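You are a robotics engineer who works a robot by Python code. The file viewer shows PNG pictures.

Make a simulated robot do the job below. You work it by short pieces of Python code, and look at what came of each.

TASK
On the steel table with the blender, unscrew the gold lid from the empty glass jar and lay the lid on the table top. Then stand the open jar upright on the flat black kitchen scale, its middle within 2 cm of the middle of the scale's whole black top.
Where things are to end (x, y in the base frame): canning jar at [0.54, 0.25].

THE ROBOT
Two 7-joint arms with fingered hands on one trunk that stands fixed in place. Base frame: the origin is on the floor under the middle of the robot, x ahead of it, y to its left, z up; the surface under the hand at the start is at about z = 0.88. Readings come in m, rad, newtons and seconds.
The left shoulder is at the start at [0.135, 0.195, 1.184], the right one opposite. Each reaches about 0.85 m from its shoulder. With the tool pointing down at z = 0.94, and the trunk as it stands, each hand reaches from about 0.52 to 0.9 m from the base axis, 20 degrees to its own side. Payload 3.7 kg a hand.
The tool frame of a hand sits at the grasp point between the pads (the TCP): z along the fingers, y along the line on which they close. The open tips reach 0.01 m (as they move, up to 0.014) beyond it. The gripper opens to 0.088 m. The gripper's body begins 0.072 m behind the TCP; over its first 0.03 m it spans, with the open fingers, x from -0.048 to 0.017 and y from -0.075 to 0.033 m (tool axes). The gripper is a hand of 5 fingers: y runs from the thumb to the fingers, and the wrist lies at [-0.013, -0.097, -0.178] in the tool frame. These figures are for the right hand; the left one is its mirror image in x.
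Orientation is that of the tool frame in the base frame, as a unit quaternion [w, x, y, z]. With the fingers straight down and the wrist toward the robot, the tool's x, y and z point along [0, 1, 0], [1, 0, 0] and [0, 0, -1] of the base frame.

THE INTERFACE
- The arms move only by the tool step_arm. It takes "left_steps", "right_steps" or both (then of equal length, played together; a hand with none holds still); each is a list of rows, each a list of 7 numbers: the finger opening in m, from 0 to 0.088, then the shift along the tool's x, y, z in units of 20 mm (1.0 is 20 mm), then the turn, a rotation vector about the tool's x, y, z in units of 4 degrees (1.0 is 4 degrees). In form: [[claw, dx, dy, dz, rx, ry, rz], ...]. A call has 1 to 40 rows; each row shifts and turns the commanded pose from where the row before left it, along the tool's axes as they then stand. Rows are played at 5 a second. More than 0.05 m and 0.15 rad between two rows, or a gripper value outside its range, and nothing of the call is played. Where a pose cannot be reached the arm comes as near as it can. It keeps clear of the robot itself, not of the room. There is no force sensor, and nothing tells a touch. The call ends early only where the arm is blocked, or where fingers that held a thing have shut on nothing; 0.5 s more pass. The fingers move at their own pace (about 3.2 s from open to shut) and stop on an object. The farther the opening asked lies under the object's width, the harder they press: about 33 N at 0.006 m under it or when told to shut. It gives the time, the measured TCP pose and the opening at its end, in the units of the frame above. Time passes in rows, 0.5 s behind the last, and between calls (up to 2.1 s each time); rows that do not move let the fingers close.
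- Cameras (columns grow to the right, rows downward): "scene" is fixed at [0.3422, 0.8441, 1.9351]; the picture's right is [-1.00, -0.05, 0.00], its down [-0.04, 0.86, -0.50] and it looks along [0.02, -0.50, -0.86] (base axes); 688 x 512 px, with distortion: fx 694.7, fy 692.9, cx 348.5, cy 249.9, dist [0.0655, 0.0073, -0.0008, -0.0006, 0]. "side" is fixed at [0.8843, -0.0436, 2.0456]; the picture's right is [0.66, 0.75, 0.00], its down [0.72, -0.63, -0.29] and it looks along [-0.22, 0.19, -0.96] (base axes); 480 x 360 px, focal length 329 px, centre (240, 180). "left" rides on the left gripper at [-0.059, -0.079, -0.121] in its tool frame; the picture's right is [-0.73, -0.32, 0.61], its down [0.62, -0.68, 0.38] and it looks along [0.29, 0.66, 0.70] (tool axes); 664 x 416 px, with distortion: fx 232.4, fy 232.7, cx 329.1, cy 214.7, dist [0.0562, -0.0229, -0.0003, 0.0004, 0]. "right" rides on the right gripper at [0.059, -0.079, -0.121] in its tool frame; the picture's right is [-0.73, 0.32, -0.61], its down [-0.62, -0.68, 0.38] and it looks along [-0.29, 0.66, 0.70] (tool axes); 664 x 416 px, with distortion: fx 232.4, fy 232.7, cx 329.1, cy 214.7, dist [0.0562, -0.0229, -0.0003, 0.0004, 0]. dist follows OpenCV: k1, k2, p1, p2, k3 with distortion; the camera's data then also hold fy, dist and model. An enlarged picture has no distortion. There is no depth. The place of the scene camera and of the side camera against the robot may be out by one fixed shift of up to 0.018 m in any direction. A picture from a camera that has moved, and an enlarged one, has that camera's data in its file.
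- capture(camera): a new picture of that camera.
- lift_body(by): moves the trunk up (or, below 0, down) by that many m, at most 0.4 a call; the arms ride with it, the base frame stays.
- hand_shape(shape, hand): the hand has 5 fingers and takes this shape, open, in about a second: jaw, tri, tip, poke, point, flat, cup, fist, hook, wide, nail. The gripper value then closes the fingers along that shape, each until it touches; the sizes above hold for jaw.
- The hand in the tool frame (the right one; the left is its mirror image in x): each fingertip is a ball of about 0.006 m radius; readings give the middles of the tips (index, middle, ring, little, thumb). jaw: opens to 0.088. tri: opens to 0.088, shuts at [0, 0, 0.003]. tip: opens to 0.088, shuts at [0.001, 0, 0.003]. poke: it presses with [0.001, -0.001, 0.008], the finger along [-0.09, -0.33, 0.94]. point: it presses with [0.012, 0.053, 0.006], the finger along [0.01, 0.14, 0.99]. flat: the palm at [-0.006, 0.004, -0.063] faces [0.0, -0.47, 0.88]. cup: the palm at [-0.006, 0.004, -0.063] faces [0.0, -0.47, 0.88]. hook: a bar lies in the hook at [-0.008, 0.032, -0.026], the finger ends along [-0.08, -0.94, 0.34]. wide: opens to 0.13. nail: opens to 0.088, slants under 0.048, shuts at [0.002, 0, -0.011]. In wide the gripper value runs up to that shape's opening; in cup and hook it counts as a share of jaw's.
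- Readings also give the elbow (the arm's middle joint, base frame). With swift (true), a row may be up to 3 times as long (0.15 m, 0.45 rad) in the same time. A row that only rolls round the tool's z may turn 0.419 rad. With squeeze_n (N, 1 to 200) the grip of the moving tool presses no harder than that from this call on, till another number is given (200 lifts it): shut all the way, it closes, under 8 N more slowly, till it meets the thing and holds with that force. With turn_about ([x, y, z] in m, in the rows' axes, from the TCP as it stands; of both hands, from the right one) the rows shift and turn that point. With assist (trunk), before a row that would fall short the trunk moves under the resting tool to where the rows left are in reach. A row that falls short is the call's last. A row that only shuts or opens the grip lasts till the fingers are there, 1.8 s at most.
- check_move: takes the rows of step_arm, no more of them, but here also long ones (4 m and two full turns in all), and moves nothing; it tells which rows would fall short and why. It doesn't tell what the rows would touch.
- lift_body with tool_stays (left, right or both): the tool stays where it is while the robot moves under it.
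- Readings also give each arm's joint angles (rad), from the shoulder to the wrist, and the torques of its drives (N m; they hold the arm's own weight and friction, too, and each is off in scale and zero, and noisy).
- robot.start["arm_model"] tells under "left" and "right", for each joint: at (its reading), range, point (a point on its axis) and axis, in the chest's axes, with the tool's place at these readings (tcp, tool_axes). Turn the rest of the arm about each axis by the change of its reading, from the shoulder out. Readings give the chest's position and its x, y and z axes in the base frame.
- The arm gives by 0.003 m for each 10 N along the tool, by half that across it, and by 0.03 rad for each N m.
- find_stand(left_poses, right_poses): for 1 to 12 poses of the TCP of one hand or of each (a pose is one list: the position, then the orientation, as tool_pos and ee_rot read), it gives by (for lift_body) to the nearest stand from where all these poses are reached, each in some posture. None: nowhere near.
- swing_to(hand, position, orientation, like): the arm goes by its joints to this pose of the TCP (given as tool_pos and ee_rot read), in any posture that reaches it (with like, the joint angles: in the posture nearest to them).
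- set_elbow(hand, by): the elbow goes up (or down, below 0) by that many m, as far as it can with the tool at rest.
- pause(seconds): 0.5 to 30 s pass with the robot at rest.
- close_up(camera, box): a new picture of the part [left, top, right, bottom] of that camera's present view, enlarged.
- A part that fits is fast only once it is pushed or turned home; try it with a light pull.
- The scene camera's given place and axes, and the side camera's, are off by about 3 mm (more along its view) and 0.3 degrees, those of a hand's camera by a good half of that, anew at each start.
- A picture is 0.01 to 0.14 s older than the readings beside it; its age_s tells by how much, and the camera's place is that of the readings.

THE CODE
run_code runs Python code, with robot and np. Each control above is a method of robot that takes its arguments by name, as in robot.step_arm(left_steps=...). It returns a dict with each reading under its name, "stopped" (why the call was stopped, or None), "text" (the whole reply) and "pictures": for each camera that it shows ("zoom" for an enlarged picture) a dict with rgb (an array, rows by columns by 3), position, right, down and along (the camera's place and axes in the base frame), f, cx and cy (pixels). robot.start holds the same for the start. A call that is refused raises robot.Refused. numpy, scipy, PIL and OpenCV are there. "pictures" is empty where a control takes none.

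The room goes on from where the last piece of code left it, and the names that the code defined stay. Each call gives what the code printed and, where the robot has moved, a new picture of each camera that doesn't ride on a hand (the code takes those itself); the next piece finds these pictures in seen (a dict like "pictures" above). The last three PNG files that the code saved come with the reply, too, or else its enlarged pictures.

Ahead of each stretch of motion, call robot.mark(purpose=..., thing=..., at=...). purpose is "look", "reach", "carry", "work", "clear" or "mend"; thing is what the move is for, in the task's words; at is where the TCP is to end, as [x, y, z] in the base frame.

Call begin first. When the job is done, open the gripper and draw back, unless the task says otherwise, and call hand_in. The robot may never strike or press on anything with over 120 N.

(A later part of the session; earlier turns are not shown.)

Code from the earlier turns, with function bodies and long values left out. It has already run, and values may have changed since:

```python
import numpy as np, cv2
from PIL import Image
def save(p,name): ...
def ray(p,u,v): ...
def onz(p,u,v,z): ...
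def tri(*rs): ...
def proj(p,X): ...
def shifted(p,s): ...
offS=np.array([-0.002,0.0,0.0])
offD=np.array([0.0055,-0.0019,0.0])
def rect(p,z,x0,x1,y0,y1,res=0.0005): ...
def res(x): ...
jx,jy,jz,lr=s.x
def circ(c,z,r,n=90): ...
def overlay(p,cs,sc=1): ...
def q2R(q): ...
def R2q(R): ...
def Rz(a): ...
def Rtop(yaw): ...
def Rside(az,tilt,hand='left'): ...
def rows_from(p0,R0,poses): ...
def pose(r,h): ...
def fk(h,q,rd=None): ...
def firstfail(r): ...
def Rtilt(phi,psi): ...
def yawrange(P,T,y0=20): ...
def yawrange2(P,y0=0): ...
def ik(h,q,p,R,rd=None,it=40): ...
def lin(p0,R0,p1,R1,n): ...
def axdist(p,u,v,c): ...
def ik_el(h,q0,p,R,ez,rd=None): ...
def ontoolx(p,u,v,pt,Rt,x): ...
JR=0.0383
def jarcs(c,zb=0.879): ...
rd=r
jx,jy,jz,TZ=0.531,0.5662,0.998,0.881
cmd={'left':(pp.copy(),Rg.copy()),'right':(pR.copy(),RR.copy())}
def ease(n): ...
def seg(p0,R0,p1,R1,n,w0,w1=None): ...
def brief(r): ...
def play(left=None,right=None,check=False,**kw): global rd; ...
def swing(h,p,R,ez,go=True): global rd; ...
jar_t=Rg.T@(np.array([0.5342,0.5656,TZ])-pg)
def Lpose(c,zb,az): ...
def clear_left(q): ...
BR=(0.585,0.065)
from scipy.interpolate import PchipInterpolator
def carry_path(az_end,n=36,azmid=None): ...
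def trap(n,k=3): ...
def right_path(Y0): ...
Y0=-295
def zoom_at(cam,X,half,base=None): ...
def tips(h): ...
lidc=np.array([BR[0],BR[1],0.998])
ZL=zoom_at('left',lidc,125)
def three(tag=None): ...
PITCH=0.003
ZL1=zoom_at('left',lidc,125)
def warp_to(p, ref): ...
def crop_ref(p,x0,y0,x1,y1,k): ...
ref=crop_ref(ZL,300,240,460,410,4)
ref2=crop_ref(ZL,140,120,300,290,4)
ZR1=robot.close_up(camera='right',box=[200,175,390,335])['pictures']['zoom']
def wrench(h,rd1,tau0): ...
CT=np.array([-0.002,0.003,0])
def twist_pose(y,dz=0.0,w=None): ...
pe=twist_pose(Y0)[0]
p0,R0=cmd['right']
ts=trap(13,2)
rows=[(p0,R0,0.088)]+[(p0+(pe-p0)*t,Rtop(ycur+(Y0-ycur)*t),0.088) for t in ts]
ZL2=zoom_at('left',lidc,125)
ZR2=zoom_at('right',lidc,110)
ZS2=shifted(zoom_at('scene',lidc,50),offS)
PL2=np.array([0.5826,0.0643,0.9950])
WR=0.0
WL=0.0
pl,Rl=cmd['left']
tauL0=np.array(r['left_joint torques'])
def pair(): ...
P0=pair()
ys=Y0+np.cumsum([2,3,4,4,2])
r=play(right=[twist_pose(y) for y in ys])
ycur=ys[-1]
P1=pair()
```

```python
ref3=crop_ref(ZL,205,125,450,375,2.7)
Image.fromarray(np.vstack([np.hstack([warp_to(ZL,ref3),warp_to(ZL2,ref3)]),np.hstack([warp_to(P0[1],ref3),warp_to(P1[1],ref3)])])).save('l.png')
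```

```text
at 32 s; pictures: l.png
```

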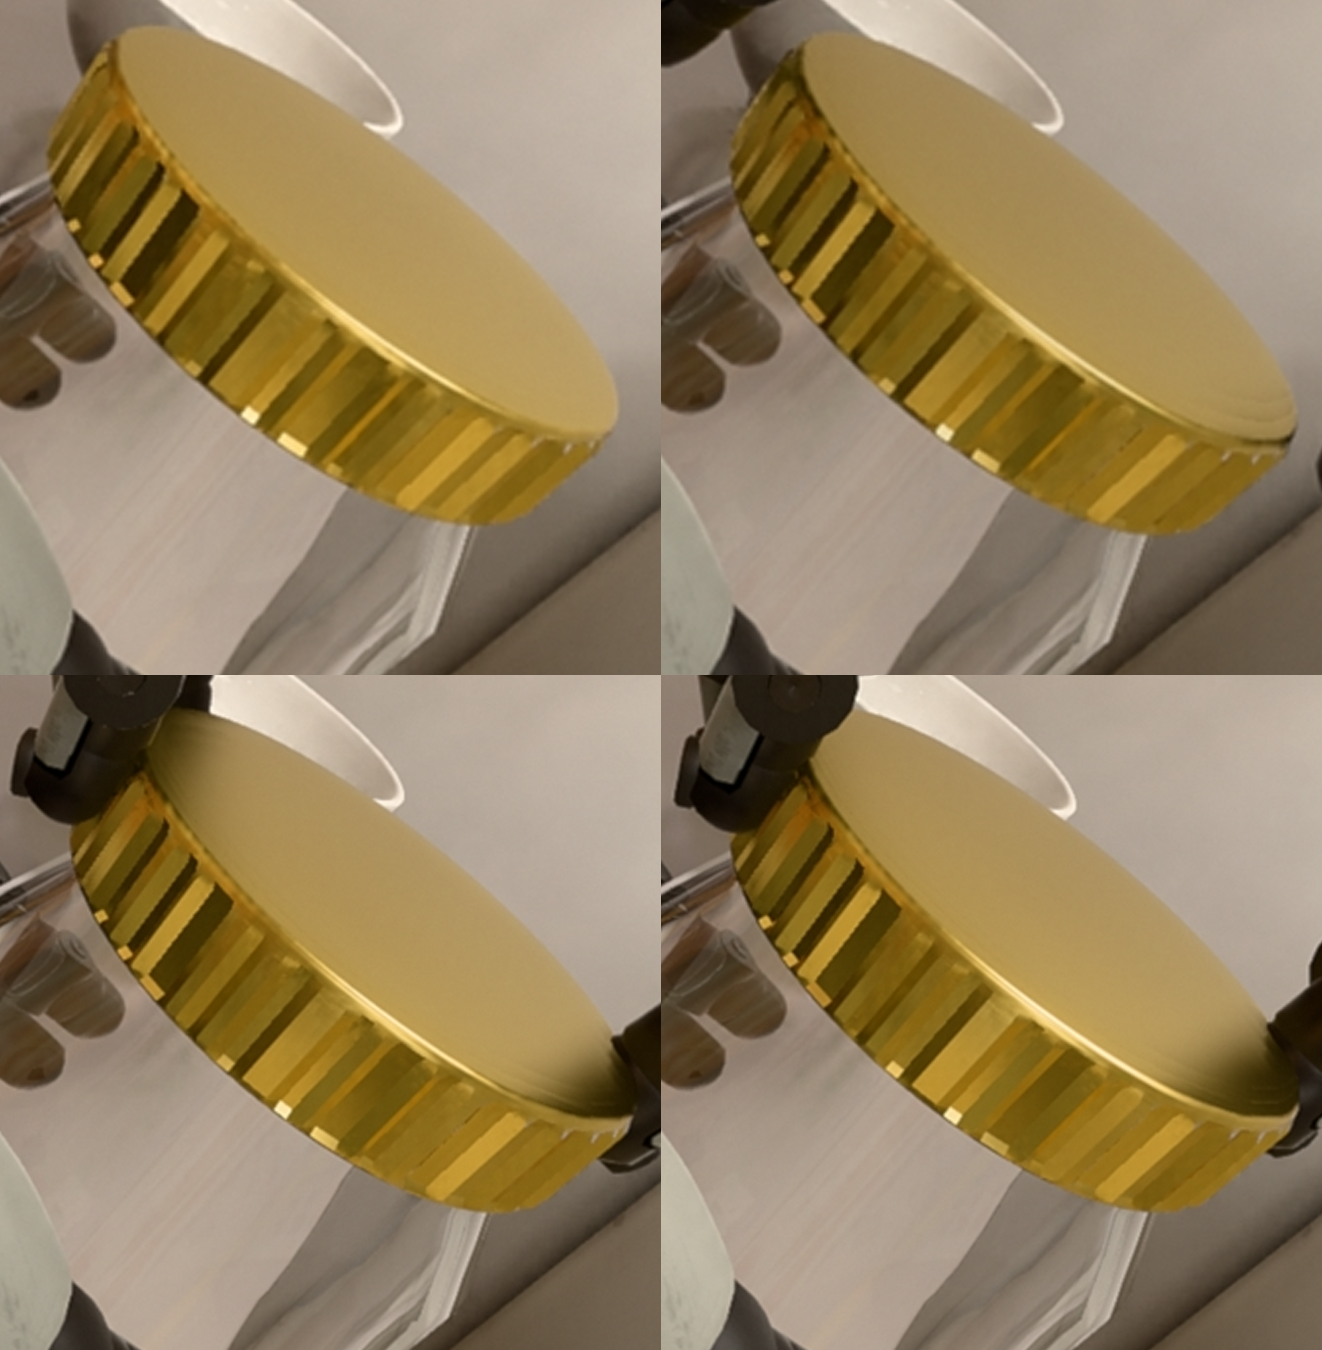

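```python
def twist(dys,ct_end=None,dz=0.0):
    global CT,ycur
    c0=CT.copy();c1=c0 if ct_end is None else np.array(ct_end,float)
    ys=ycur+np.cumsum(dys);rows=[]
    for i,y in enumerate(ys):
        CT=c0+(c1-c0)*min(1,(i+1)/min(len(ys),4));rows.append(twist_pose(y,dz*(i+1)/len(ys)))
    r=play(right=rows);ycur=ys[-1]
    print('yaw',ycur,r['left_fingertips'],r['right_fingertips'])
    return r
r=twist([2,4,4,4,4,2],[-0.005,0.003,0])
P2=pair()
Image.fromarray(np.hstack([warp_to(P1[1],ref3),warp_to(P2[1],ref3)])).save('l.png')
Image.fromarray(np.hstack([P1[0]['rgb'],P2[0]['rgb']]).astype(np.uint8)).save('a.png')
```

```text
t 34.2 stopped None chest [0.116, 0.0001, 1.1889]
  left [0.5863 0.0617 0.9406] err mm [0.4 0.4 0.1] deg [-0.2 -0.2  0.1] w 0.071 elbow [0.2529, 0.4467, 0.9963] 
     q [0.764, 0.915, -0.901, 2.053, 0.279, -0.305, 2.049] tau [10.57, 7.14, 5.4, 2.76, -0.02, 0.46, -0.11]
  right [0.5774 0.0603 0.9947] err mm [-0.8 -0.2 -0.6] deg [ 0.2 -0.1  0.2] w 0.0476 elbow [0.4452, -0.2711, 1.2824] 
     q [2.232, 0.3, -2.14, 1.552, -0.555, 0.719, 2.072] tau [11.81, 3.0, 7.18, -1.77, -0.43, -0.58, 0.0]
yaw -260 [[-0.0045, 0.0378, 0.0034], [0.009, 0.0378, 0.0041], [0.0225, 0.0383, 0.0007], [0.034, 0.0342, -0.0105], [-0.0011, -0.0438, 0.0023]] [[0.0091, 0.038, 0.0035], [-0.0066, 0.0415, 0.0021], [-0.0223, 0.0382, 0.0002], [-0.0361, 0.0341, -0.0105], [-0.0111, -0.0334, 0.001]]
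at 34 s; pictures: scene, side, l.png, a.png
```

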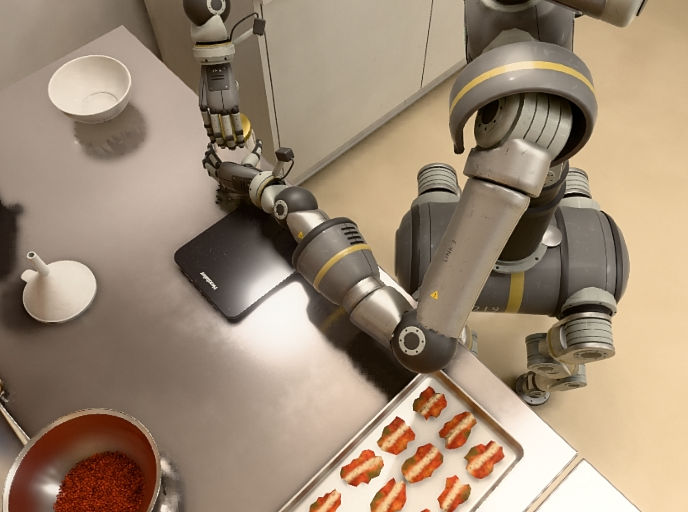

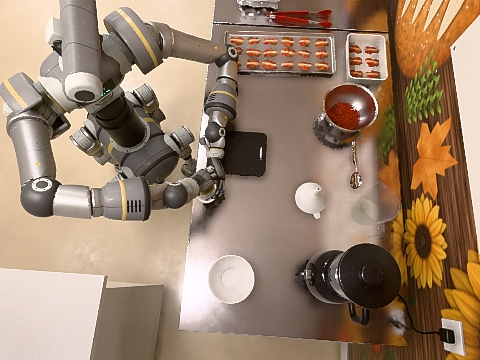

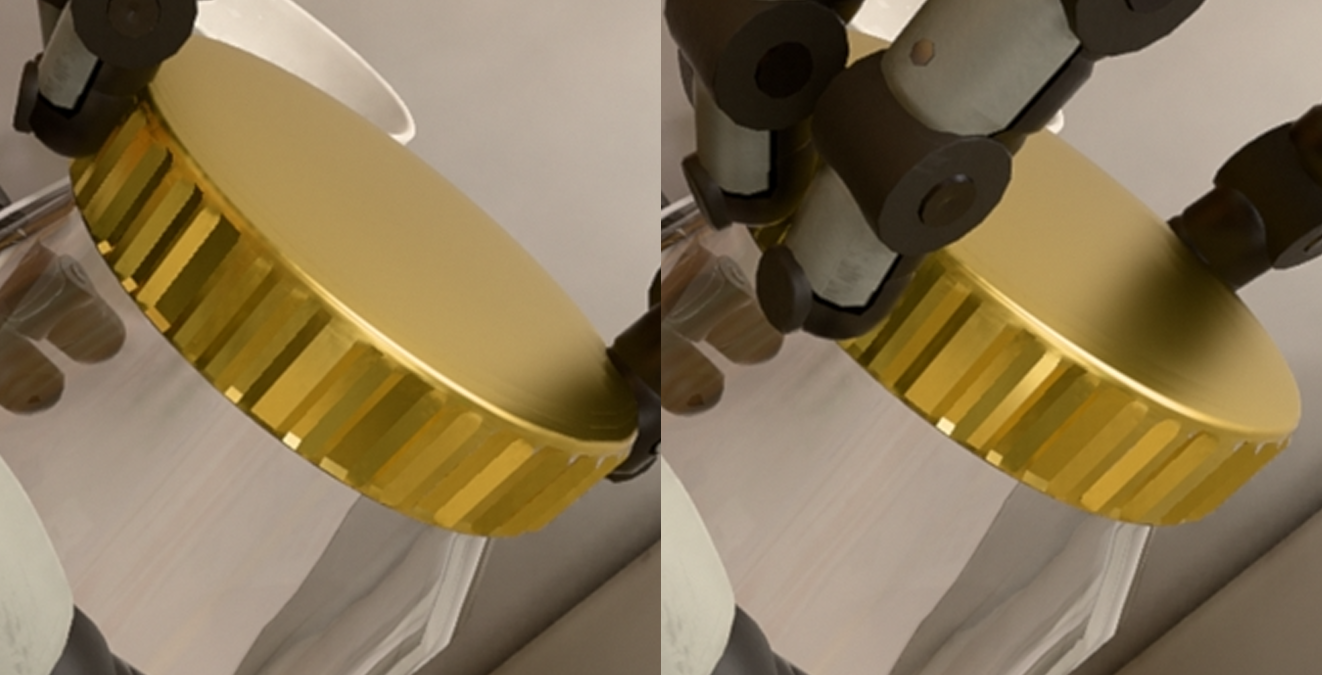

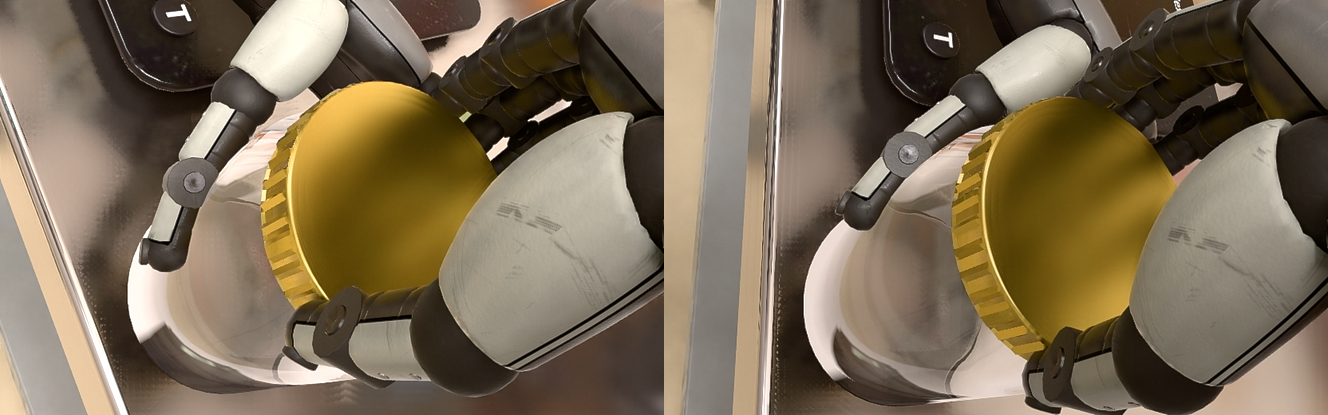

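```python
def twist(dys,ct_end=None,dz=0.0,**kw):
    global CT,ycur
    c0=CT.copy();c1=c0 if ct_end is None else np.array(ct_end,float)
    ys=ycur+np.cumsum(dys);rows=[]
    for i,y in enumerate(ys):
        CT=c0+(c1-c0)*min(1,(i+1)/min(len(ys),4));rows.append(twist_pose(y,dz*(i+1)/len(ys)))
    r=play(right=rows,**kw);ycur=ys[-1]
    print('yaw',ycur,r['left_fingertips'],r['right_fingertips'])
    return r
robot.mark(purpose='work',thing='gold lid',at=[float(a) for a in PL2])
r=twist([3,6]+[8]*17+[6,3],[-0.005,0.002,0],squeeze_n=14)
P3=pair()
Image.fromarray(np.hstack([warp_to(P2[1],ref3),warp_to(P3[1],ref3)])).save('l.png')
Image.fromarray(np.hstack([P2[0]['rgb'],P3[0]['rgb']]).astype(np.uint8)).save('a.png')
```

```text
t 38.7 stopped None chest [0.1142, -0.0005, 1.1893]
  left [0.5875 0.0615 0.9416] err mm [1.6 0.2 1.1] deg [-0.   0.1  0.2] w 0.0713 elbow [0.2527, 0.4455, 0.9989] 
     q [0.77, 0.915, -0.906, 2.049, 0.284, -0.309, 2.049] tau [9.7, 6.84, 4.8, 2.51, -0.08, 0.6, -0.2]
  right [0.5886 0.0651 0.997 ] err mm [0.6 0.3 0.4] deg [-0.1  0.2  0. ] w 0.0595 elbow [0.4525, -0.1012, 1.2293] 
     q [2.025, -0.201, -1.894, 1.004, -1.333, 2.007, -0.161] tau [12.44, 4.97, 4.51, -1.64, -1.3, 0.41, 0.17]
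yaw -106 [[-0.0044, 0.0383, 0.0038], [0.009, 0.0378, 0.0041], [0.0225, 0.0383, 0.0007], [0.037, 0.0341, -0.0104], [-0.0013, -0.0435, 0.0035]] [[0.0049, 0.0394, 0.0028], [-0.0081, 0.0392, 0.0032], [-0.023, 0.0345, 0.0006], [-0.0361, 0.0341, -0.0105], [0.0, -0.0358, 0.0014]]
at 39 s; pictures: scene, side, l.png, a.png
```

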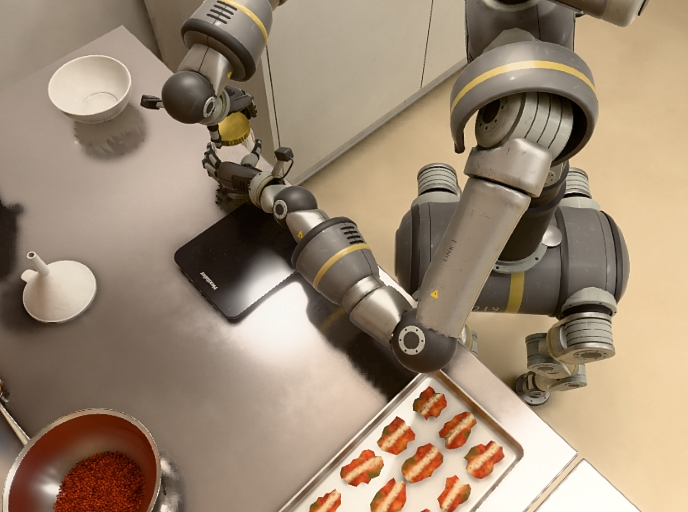

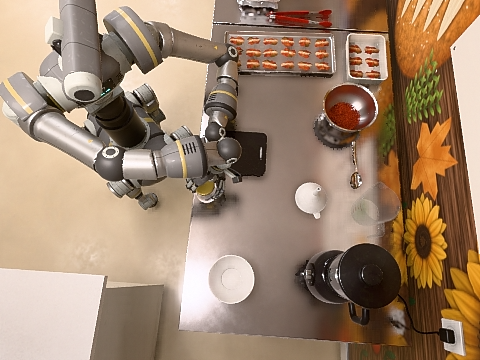

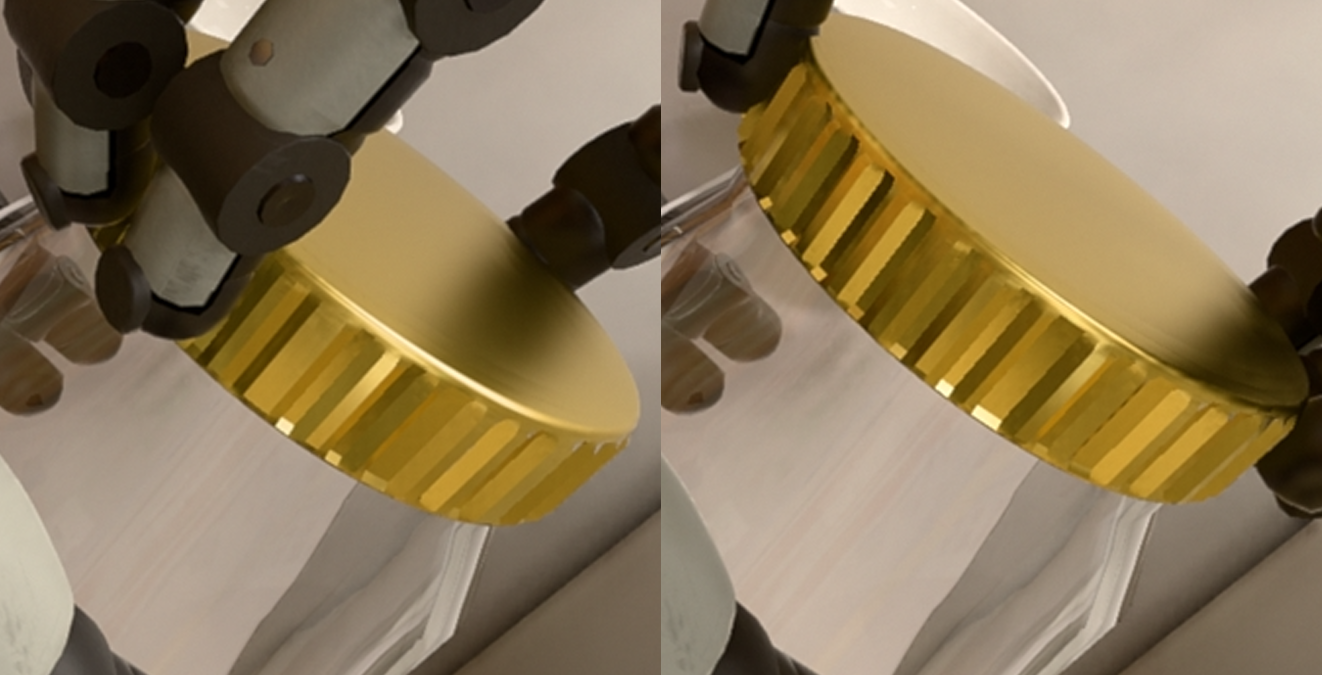

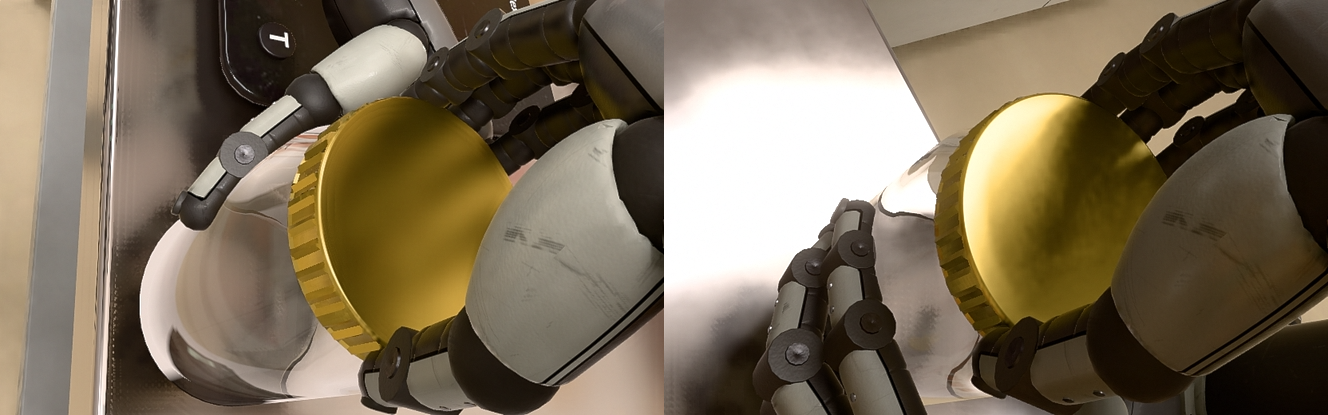

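```python
dys=[3,6]+[8]*19+[6,3]
rows=[twist_pose(y) for y in ycur+np.cumsum(dys)]
c=play(right=rows,check=True);print(c['text'][:200])
if c['text'].startswith('every'):
    ys=ycur+np.cumsum(dys)
    rows=[twist_pose(y,0.001*(i+1)/len(ys)) for i,y in enumerate(ys)]+[twist_pose(ys[-1],0.003),twist_pose(ys[-1],0.005)]
    r=play(right=rows);ycur=ys[-1]
    print('yaw',ycur,r['left_fingertips'],r['right_fingertips'])
    P4=pair()
    Image.fromarray(np.hstack([warp_to(P3[1],ref3),warp_to(P4[1],ref3)])).save('l.png')
    Image.fromarray(np.hstack([P3[0]['rgb'],P4[0]['rgb']]).astype(np.uint8)).save('a.png')
```

```text
every row is in reach
right fingertips at the last pose, as now bent (base frame): [[0.591, 0.102, 0.996], [0.604, 0.098, 0.996], [0.615, 0.087, 0.999], [0.626, 0.08, 1.009], [0.563, 0.033, 0.997]]
t 44.2 stopped None chest [0.1146, -0.0003, 1.1889]
  left [0.585  0.0617 0.9408] err mm [-0.9  0.4  0.3] deg [-0.2  0.1 -0.1] w 0.0714 elbow [0.2525, 0.4429, 0.9953] 
     q [0.764, 0.916, -0.904, 2.051, 0.284, -0.304, 2.049] tau [10.33, 5.35, 5.37, 1.81, -0.15, 0.28, -0.19]
  right [0.5796 0.0647 1.004 ] err mm [2.4 0.  1. ] deg [ 0.2 -0.3  0.5] w 0.0607 elbow [0.4428, -0.3151, 1.2342] 
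     q [2.049, 0.45, -1.812, 1.798, -1.614, 0.749, -2.862] tau [11.28, 1.41, 8.26, 0.72, -0.55, -0.71, 0.13]
yaw 64 [[-0.0051, 0.0384, 0.0036], [0.009, 0.0378, 0.0041], [0.0233, 0.0396, 0.001], [0.0356, 0.0346, -0.009], [0.0013, -0.0431, 0.0035]] [[0.0049, 0.0394, 0.0028], [-0.0086, 0.0388, 0.0023], [-0.023, 0.0345, 0.0006], [-0.0361, 0.0341, -0.0105], [0.0005, -0.0362, 0.0031]]
at 44 s; pictures: scene, side, l.png, a.png
```

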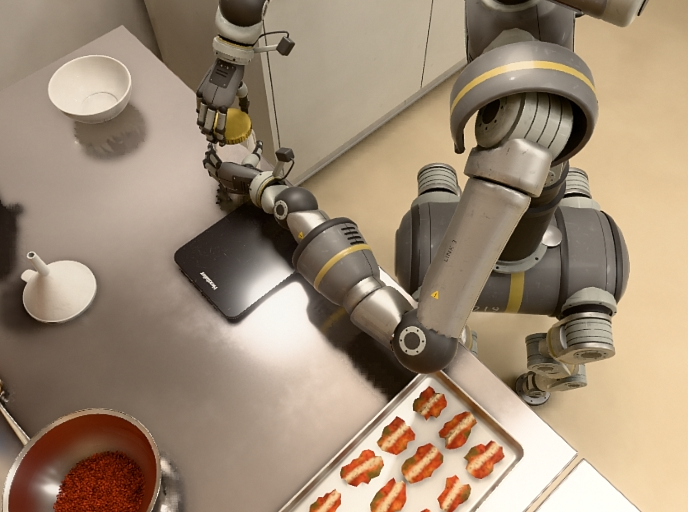

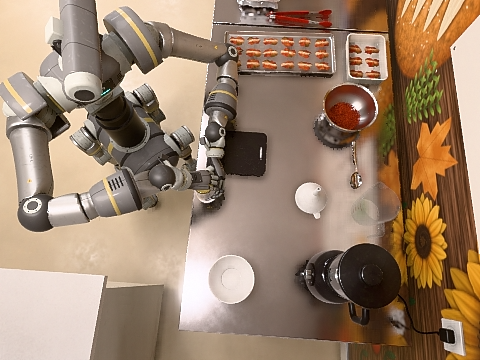

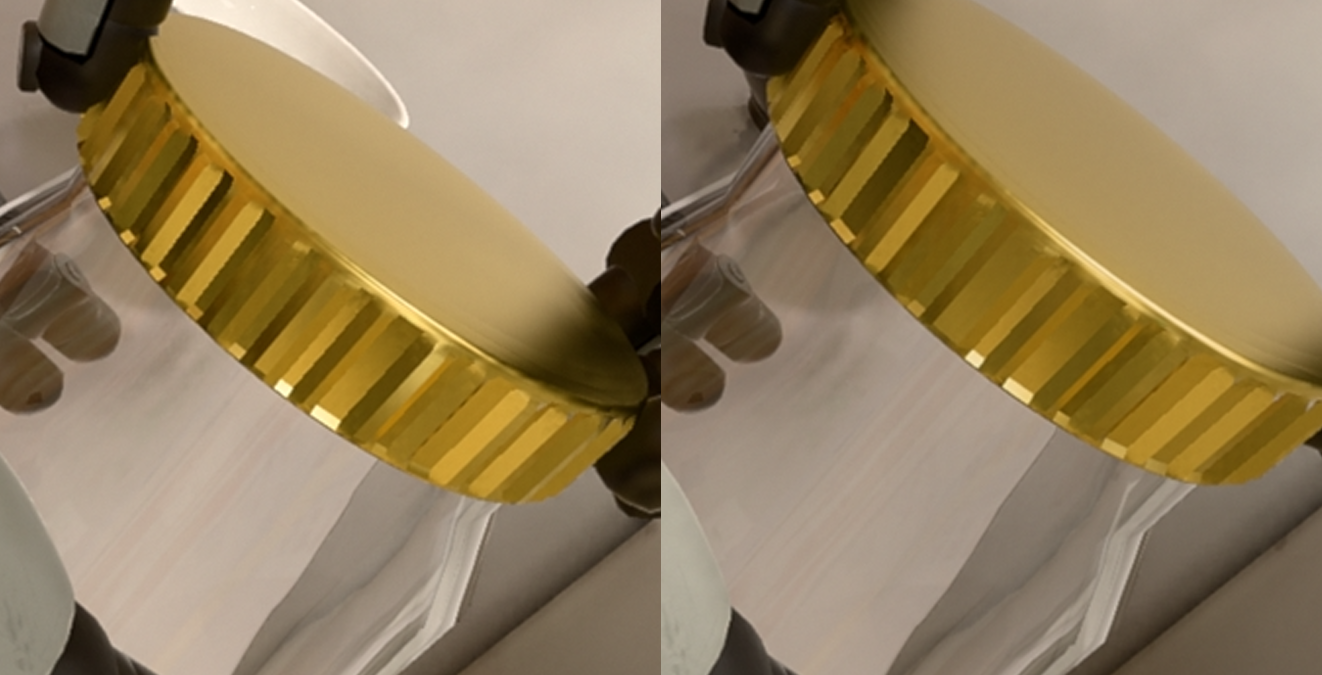

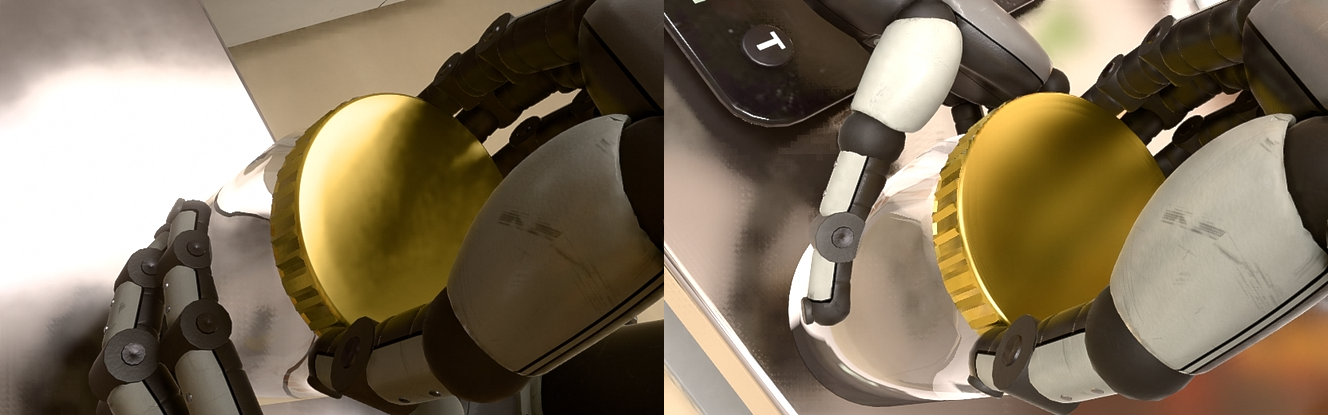

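```python
LID=np.array([0.705,0.06]);SC=np.array([0.5388,0.2484]);SZ=0.899
n=22;t=np.arange(1,n+1)/n
p0=cmd['right'][0]
fR=PchipInterpolator([0,3/n,5/n,10/n,15/n,1],np.array([[*p0,64],[p0[0]+0.002,p0[1],1.024,64],[0.597,0.064,1.036,61],[0.682,0.061,1.03,49],[LID[0],LID[1],0.98,42],[LID[0],LID[1],0.903,40]]))
Rp=[(v[:3],Rtop(v[3]),WR) for v in fR(t)]
jar_t=jar_t+np.array([0,-0.002,0])
b0=cmd['left'][0]+cmd['left'][1]@jar_t
fL=PchipInterpolator([0,8/n,11/n,13/n,19/n,1],np.array([[*b0,-80],[*b0,-80],[b0[0]-0.001,b0[1]+0.006,0.912,-79.5],[0.575,0.10,0.926,-76],[0.543,0.232,0.924,-60],[SC[0],SC[1],0.916,-58]]))
Lp=[Lpose(v[:2],v[2],v[3])+(WL,) for v in fL(t)]
q=np.array(rd['left_joint angles']);mc=1
for p,R,w in Lp:
    q,e=ik('left',q,p,R,rd);mc=min(mc,clear_left(q))
print(np.round(q,2),fk('left',q,rd)[2][3],mc)
c=play(left=Lp,right=Rp,check=True);print(c['text'][:150])
if c['text'].startswith('every') and mc>0.015:
    robot.mark(purpose='carry',thing='gold lid',at=[float(LID[0]),float(LID[1]),0.891])
    r=play(left=Lp,right=Rp)
    print(r['left_fingertips'],r['right_fingertips'])
    pr,Rr_=pose(r,'right');lc=pr+Rr_@np.array([-0.004,0.002,0])
    lidcs=lambda c,zt:[(circ(c,zt,lr),(0,255,0)),(circ(c,zt-0.0135,0.035),(0,0,255))]
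    opencs=lambda c,zb:[(circ(c,zb+0.114,0.032),(0,255,0)),(circ(c,zb+0.003,JR),(255,0,0)),(circ(c,zb+0.089,JR),(0,255,255))]
    Z1=zoom_at('right',lc,110);Image.fromarray(overlay(Z1,lidcs(lc,pr[2]+0.004),1.5)).save('r.png')
    Z2=shifted(zoom_at('scene',[*SC,0.96],85),offS);Image.fromarray(overlay(Z2,opencs(SC,0.916),1.5)).save('a.png')
    Z3=shifted(zoom_at('side',[*SC,0.96],40),offD);Image.fromarray(overlay(Z3,opencs(SC,0.916),2)).save('b.png')
```

```text
[-0.15  1.22  0.01  2.28 -0.13 -0.33  2.61] [0.1121 0.5069 1.0659] 0.022
every row is in reach
left fingertips at the last pose, as now bent (base frame): [[0.577, 0.262, 0.98], [0.575, 0.266, 0.966], [0.572, 0.272, 0.954],
t 49.1 stopped None chest [0.1159, 0.0003, 1.1896]
  left [0.5422 0.2467 0.9758] err mm [-0.5  0.3 -0.2] deg [0.1 0.1 0. ] w 0.072 elbow [0.1087, 0.5059, 1.0653] 
     q [-0.162, 1.201, 0.031, 2.281, -0.089, -0.328, 2.553] tau [6.75, 10.4, 6.22, 2.49, -0.07, 0.4, -0.13]
  right [0.7074 0.0598 0.9046] err mm [ 2.4 -0.2  1.6] deg [-0.1  0.   0.3] w 0.0613 elbow [0.4648, -0.245, 1.1817] 
     q [1.885, 0.236, -1.936, 1.288, -1.772, 0.639, -2.613] tau [13.09, 0.82, 7.57, 0.38, -0.47, -0.59, 0.02]
[[-0.0051, 0.0384, 0.0036], [0.0101, 0.0386, 0.0037], [0.0223, 0.0381, 0.0008], [0.0356, 0.0346, -0.009], [0.0006, -0.0434, 0.0038]] [[0.0055, 0.0398, 0.0024], [-0.0079, 0.0401, 0.0028], [-0.0228, 0.0359, 0.0012], [-0.0361, 0.0341, -0.0105], [0.0012, -0.0349, 0.0031]]
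at 49 s; pictures: scene, side, r.png, a.png, b.png
```

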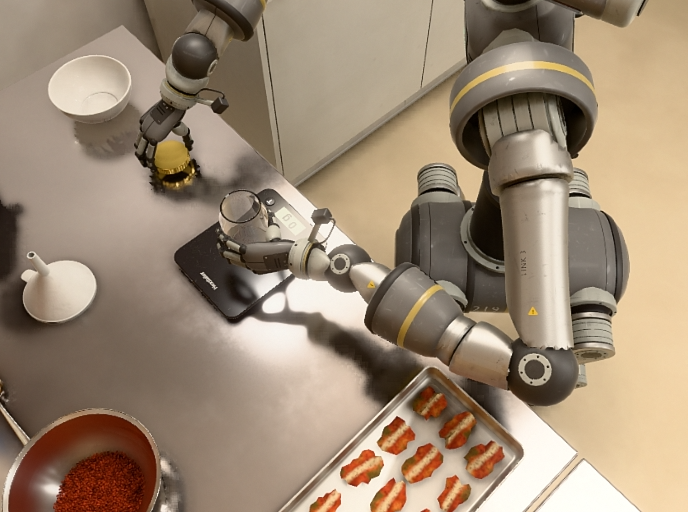

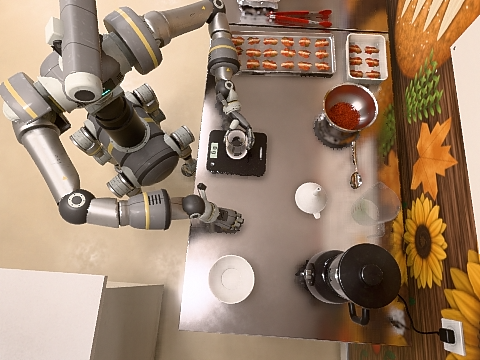

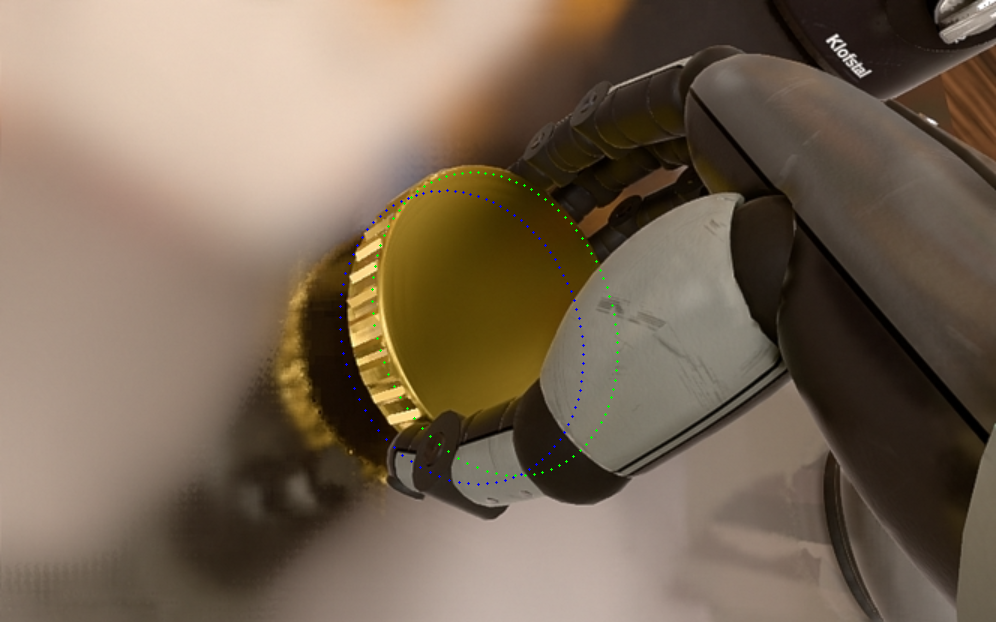

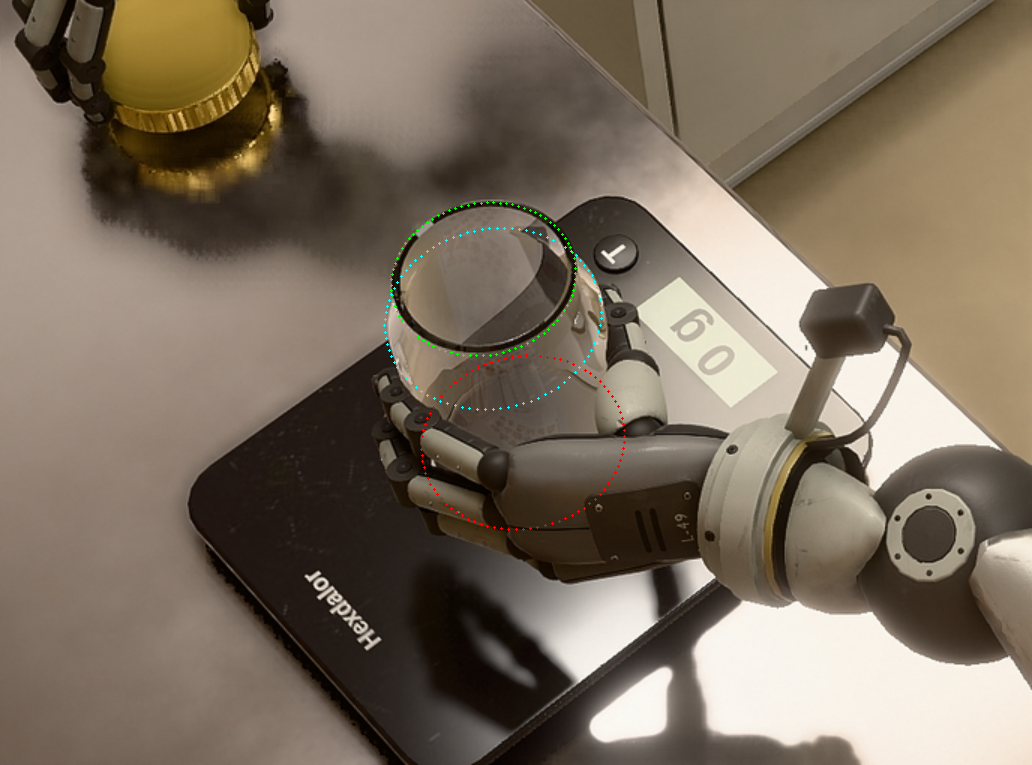

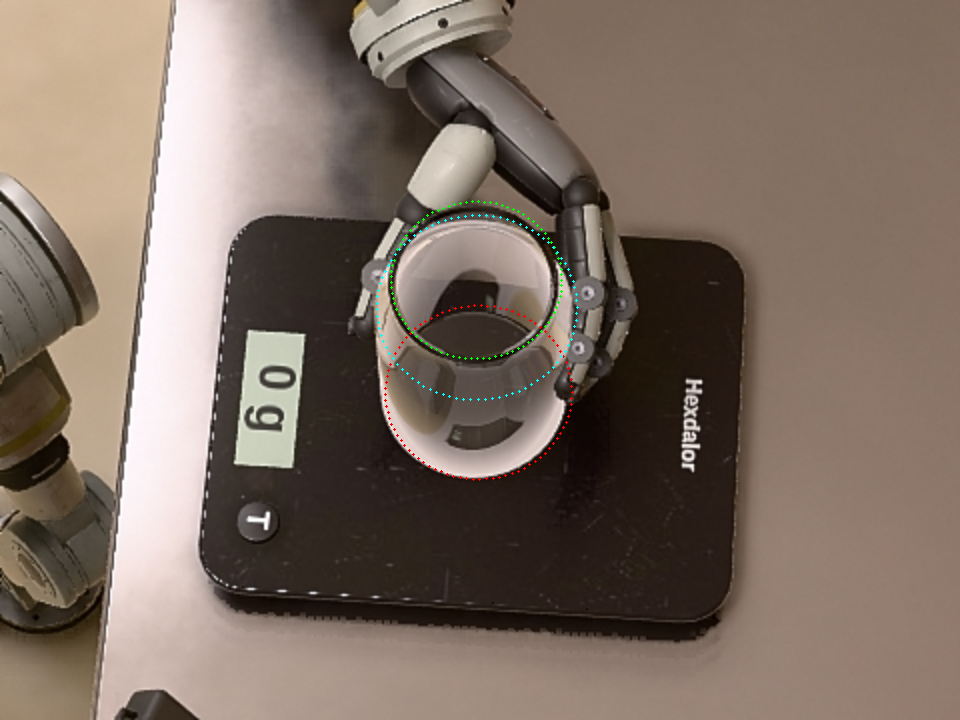

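```python
p0,R0=cmd['right'];pd=np.array([LID[0],LID[1],0.8902])
robot.mark(purpose='carry',thing='gold lid',at=[float(a) for a in pd])
r=play(right=seg(p0,R0,pd,R0,3,WR))
pclear=np.array([0.60,-0.07,1.06])
robot.mark(purpose='clear',thing='gold lid',at=[float(a) for a in pclear])
r=play(right=[(pd,R0,0.088)])
print(r['right_fingertips'])
Z1=zoom_at('right',pd,110);Image.fromarray(overlay(Z1,[],1.5)).save('r.png')
Z2=shifted(zoom_at('scene',pd,50),offS);Image.fromarray(overlay(Z2,[],1.5)).save('a.png')
```

```text
t 50.1 stopped None chest [0.1157, 0.0004, 1.1897]
  left [0.5421 0.2465 0.9761] err mm [-0.6  0.1  0.1] deg [ 0.1  0.2 -0.1] w 0.0715 elbow [0.1087, 0.5059, 1.0653] 
     q [-0.162, 1.201, 0.03, 2.283, -0.087, -0.328, 2.553] tau [6.41, 10.68, 6.02, 2.36, -0.25, 0.55, 0.06]
  right [0.7079 0.0615 0.8904] err mm [2.9 1.5 0.2] deg [0.  0.  0.3] w 0.0613 elbow [0.4689, -0.2442, 1.1705] 
     q [1.862, 0.227, -1.943, 1.269, -1.787, 0.621, -2.611] tau [12.6, 0.79, 7.24, 0.45, -0.54, -0.73, 0.08]
t 52.0 stopped None chest [0.1157, 0.0004, 1.1897]
  left [0.542  0.2465 0.976 ] err mm [-0.7  0.1 -0. ] deg [ 0.1  0.2 -0.1] w 0.0715 elbow [0.1087, 0.5059, 1.0653] 
     q [-0.162, 1.201, 0.03, 2.281, -0.087, -0.328, 2.553] tau [6.47, 10.67, 5.9, 2.75, -0.22, 0.49, 0.05]
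  right [0.7077 0.0615 0.8903] err mm [2.7 1.5 0.1] deg [0.  0.  0.3] w 0.0816 elbow [0.4689, -0.2442, 1.1705] 
     q [1.861, 0.227, -1.943, 1.271, -1.787, 0.621, -2.611] tau [12.62, 1.27, 7.39, 0.61, -0.53, -0.7, 0.1]
[[0.0056, 0.0504, 0.0018], [-0.0089, 0.0501, 0.0026], [-0.0232, 0.0492, 0.0], [-0.0365, 0.047, -0.0156], [-0.0007, -0.0515, 0.0007]]
at 53 s; pictures: scene, side, r.png, a.png
```

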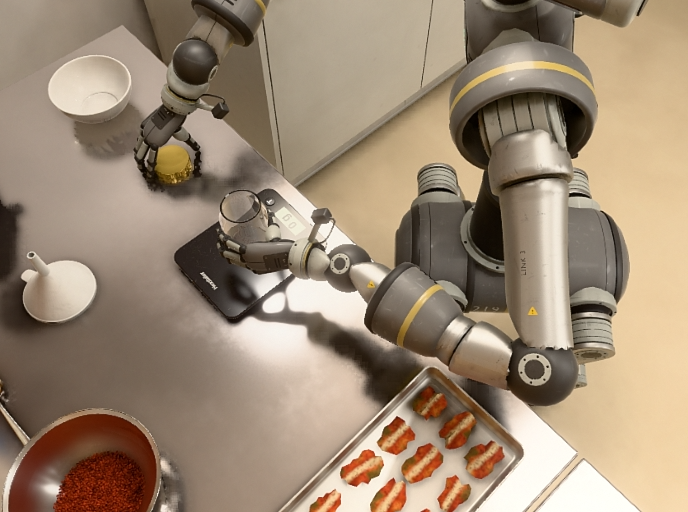

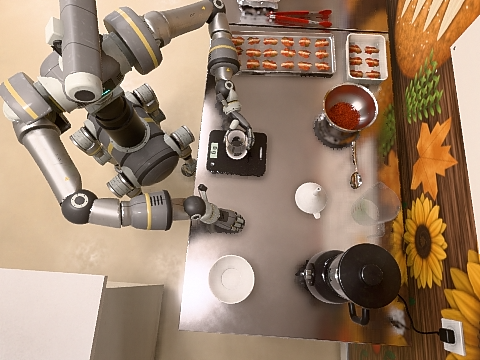

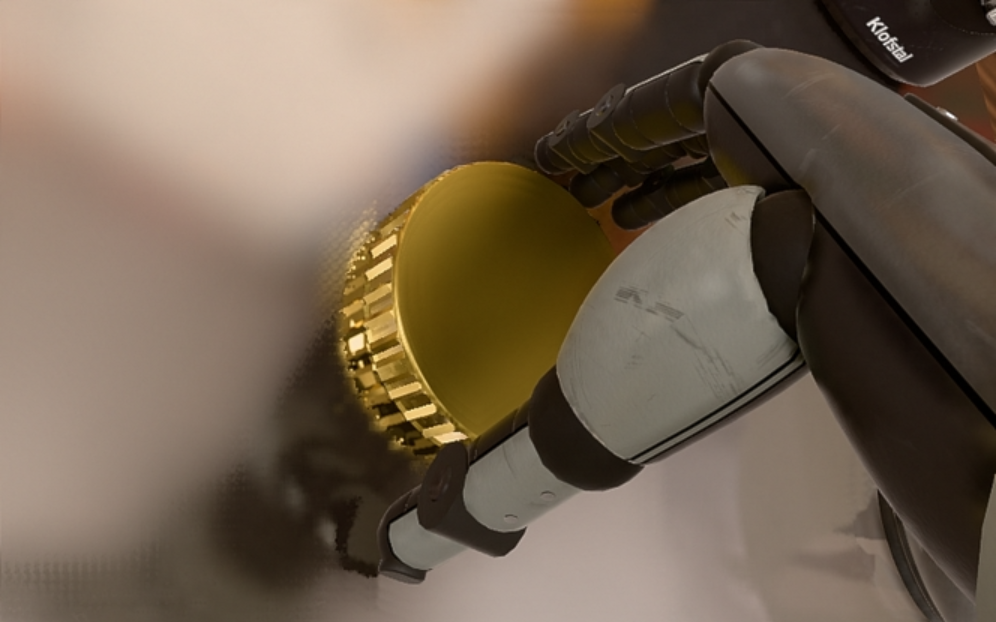

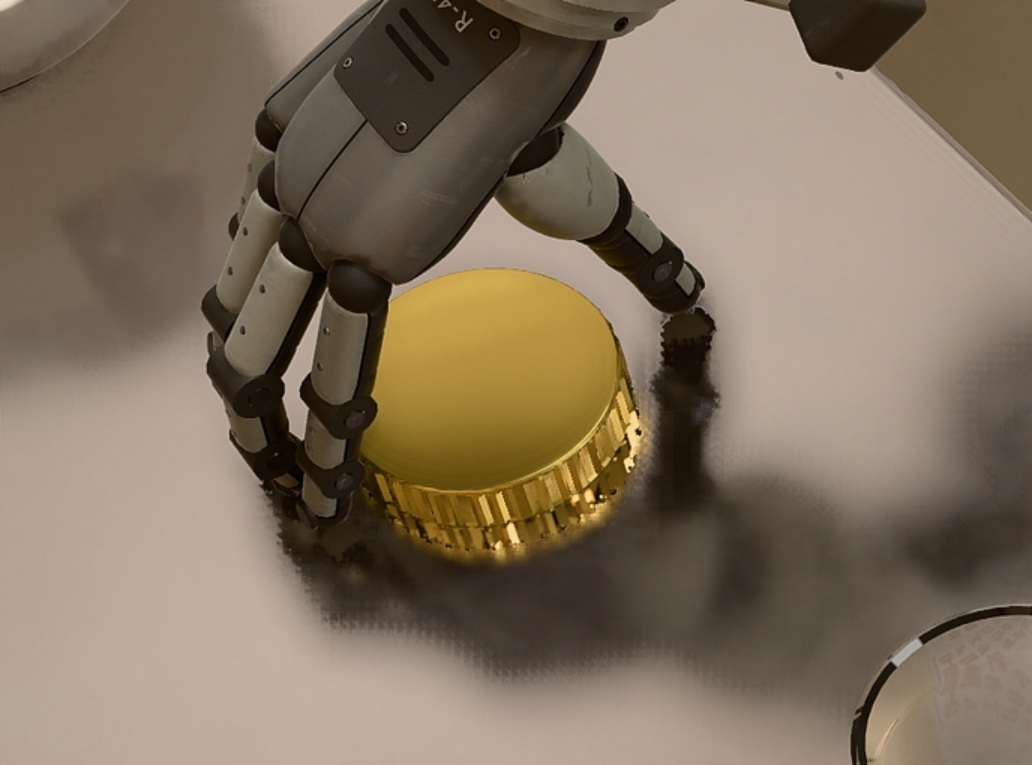

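```python
n=10;t=np.arange(1,n+1)/n
fR=PchipInterpolator([0,0.3,0.65,1],np.array([[*pd,40],[pd[0]-0.002,pd[1]-0.002,0.94,40],[0.655,0.0,1.02,30],[*pclear,20]]))
Rp=[(v[:3],Rtop(v[3]),0.088) for v in fR(t)]
pS,RS=Lpose(SC,0.8985,-58)
Lp=[cmd['left']+(WL,)]*3+seg(*cmd['left'],pS,RS,7,WL)
robot.mark(purpose='carry',thing='open glass jar',at=[float(a) for a in pS])
r=play(left=Lp,right=Rp)
Z2=shifted(zoom_at('scene',[*SC,0.94],85),offS);Image.fromarray(overlay(Z2,opencs(SC,0.898),1.5)).save('a.png')
Z3=shifted(zoom_at('side',[*SC,0.94],40),offD);Image.fromarray(overlay(Z3,opencs(SC,0.898),2)).save('b.png')
Z1=zoom_at('right',[*SC,0.94],100);Image.fromarray(overlay(Z1,[],1.5)).save('r.png')
```

```text
t 55.8 stopped None chest [0.1155, -0.0003, 1.1901]
  left [0.5412 0.2465 0.9591] err mm [-1.5  0.1  0.6] deg [ 0.2 -0.1 -0. ] w 0.0715 elbow [0.1043, 0.4975, 1.0477] 
     q [-0.134, 1.148, -0.023, 2.243, -0.117, -0.298, 2.524] tau [4.17, 10.09, 5.57, 2.62, -0.01, 0.24, -0.21]
  right [ 0.6013 -0.0703  1.0587] err mm [ 1.3 -0.3 -1.3] deg [-0.1 -0.3  0.2] w 0.0816 elbow [0.3836, -0.3878, 1.2906] 
     q [2.304, 0.705, -1.944, 2.019, -1.883, 0.995, -2.039] tau [9.65, -0.41, 7.94, -0.01, -0.77, -0.56, 0.12]
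at 57 s; pictures: scene, side, a.png, b.png, r.png
```

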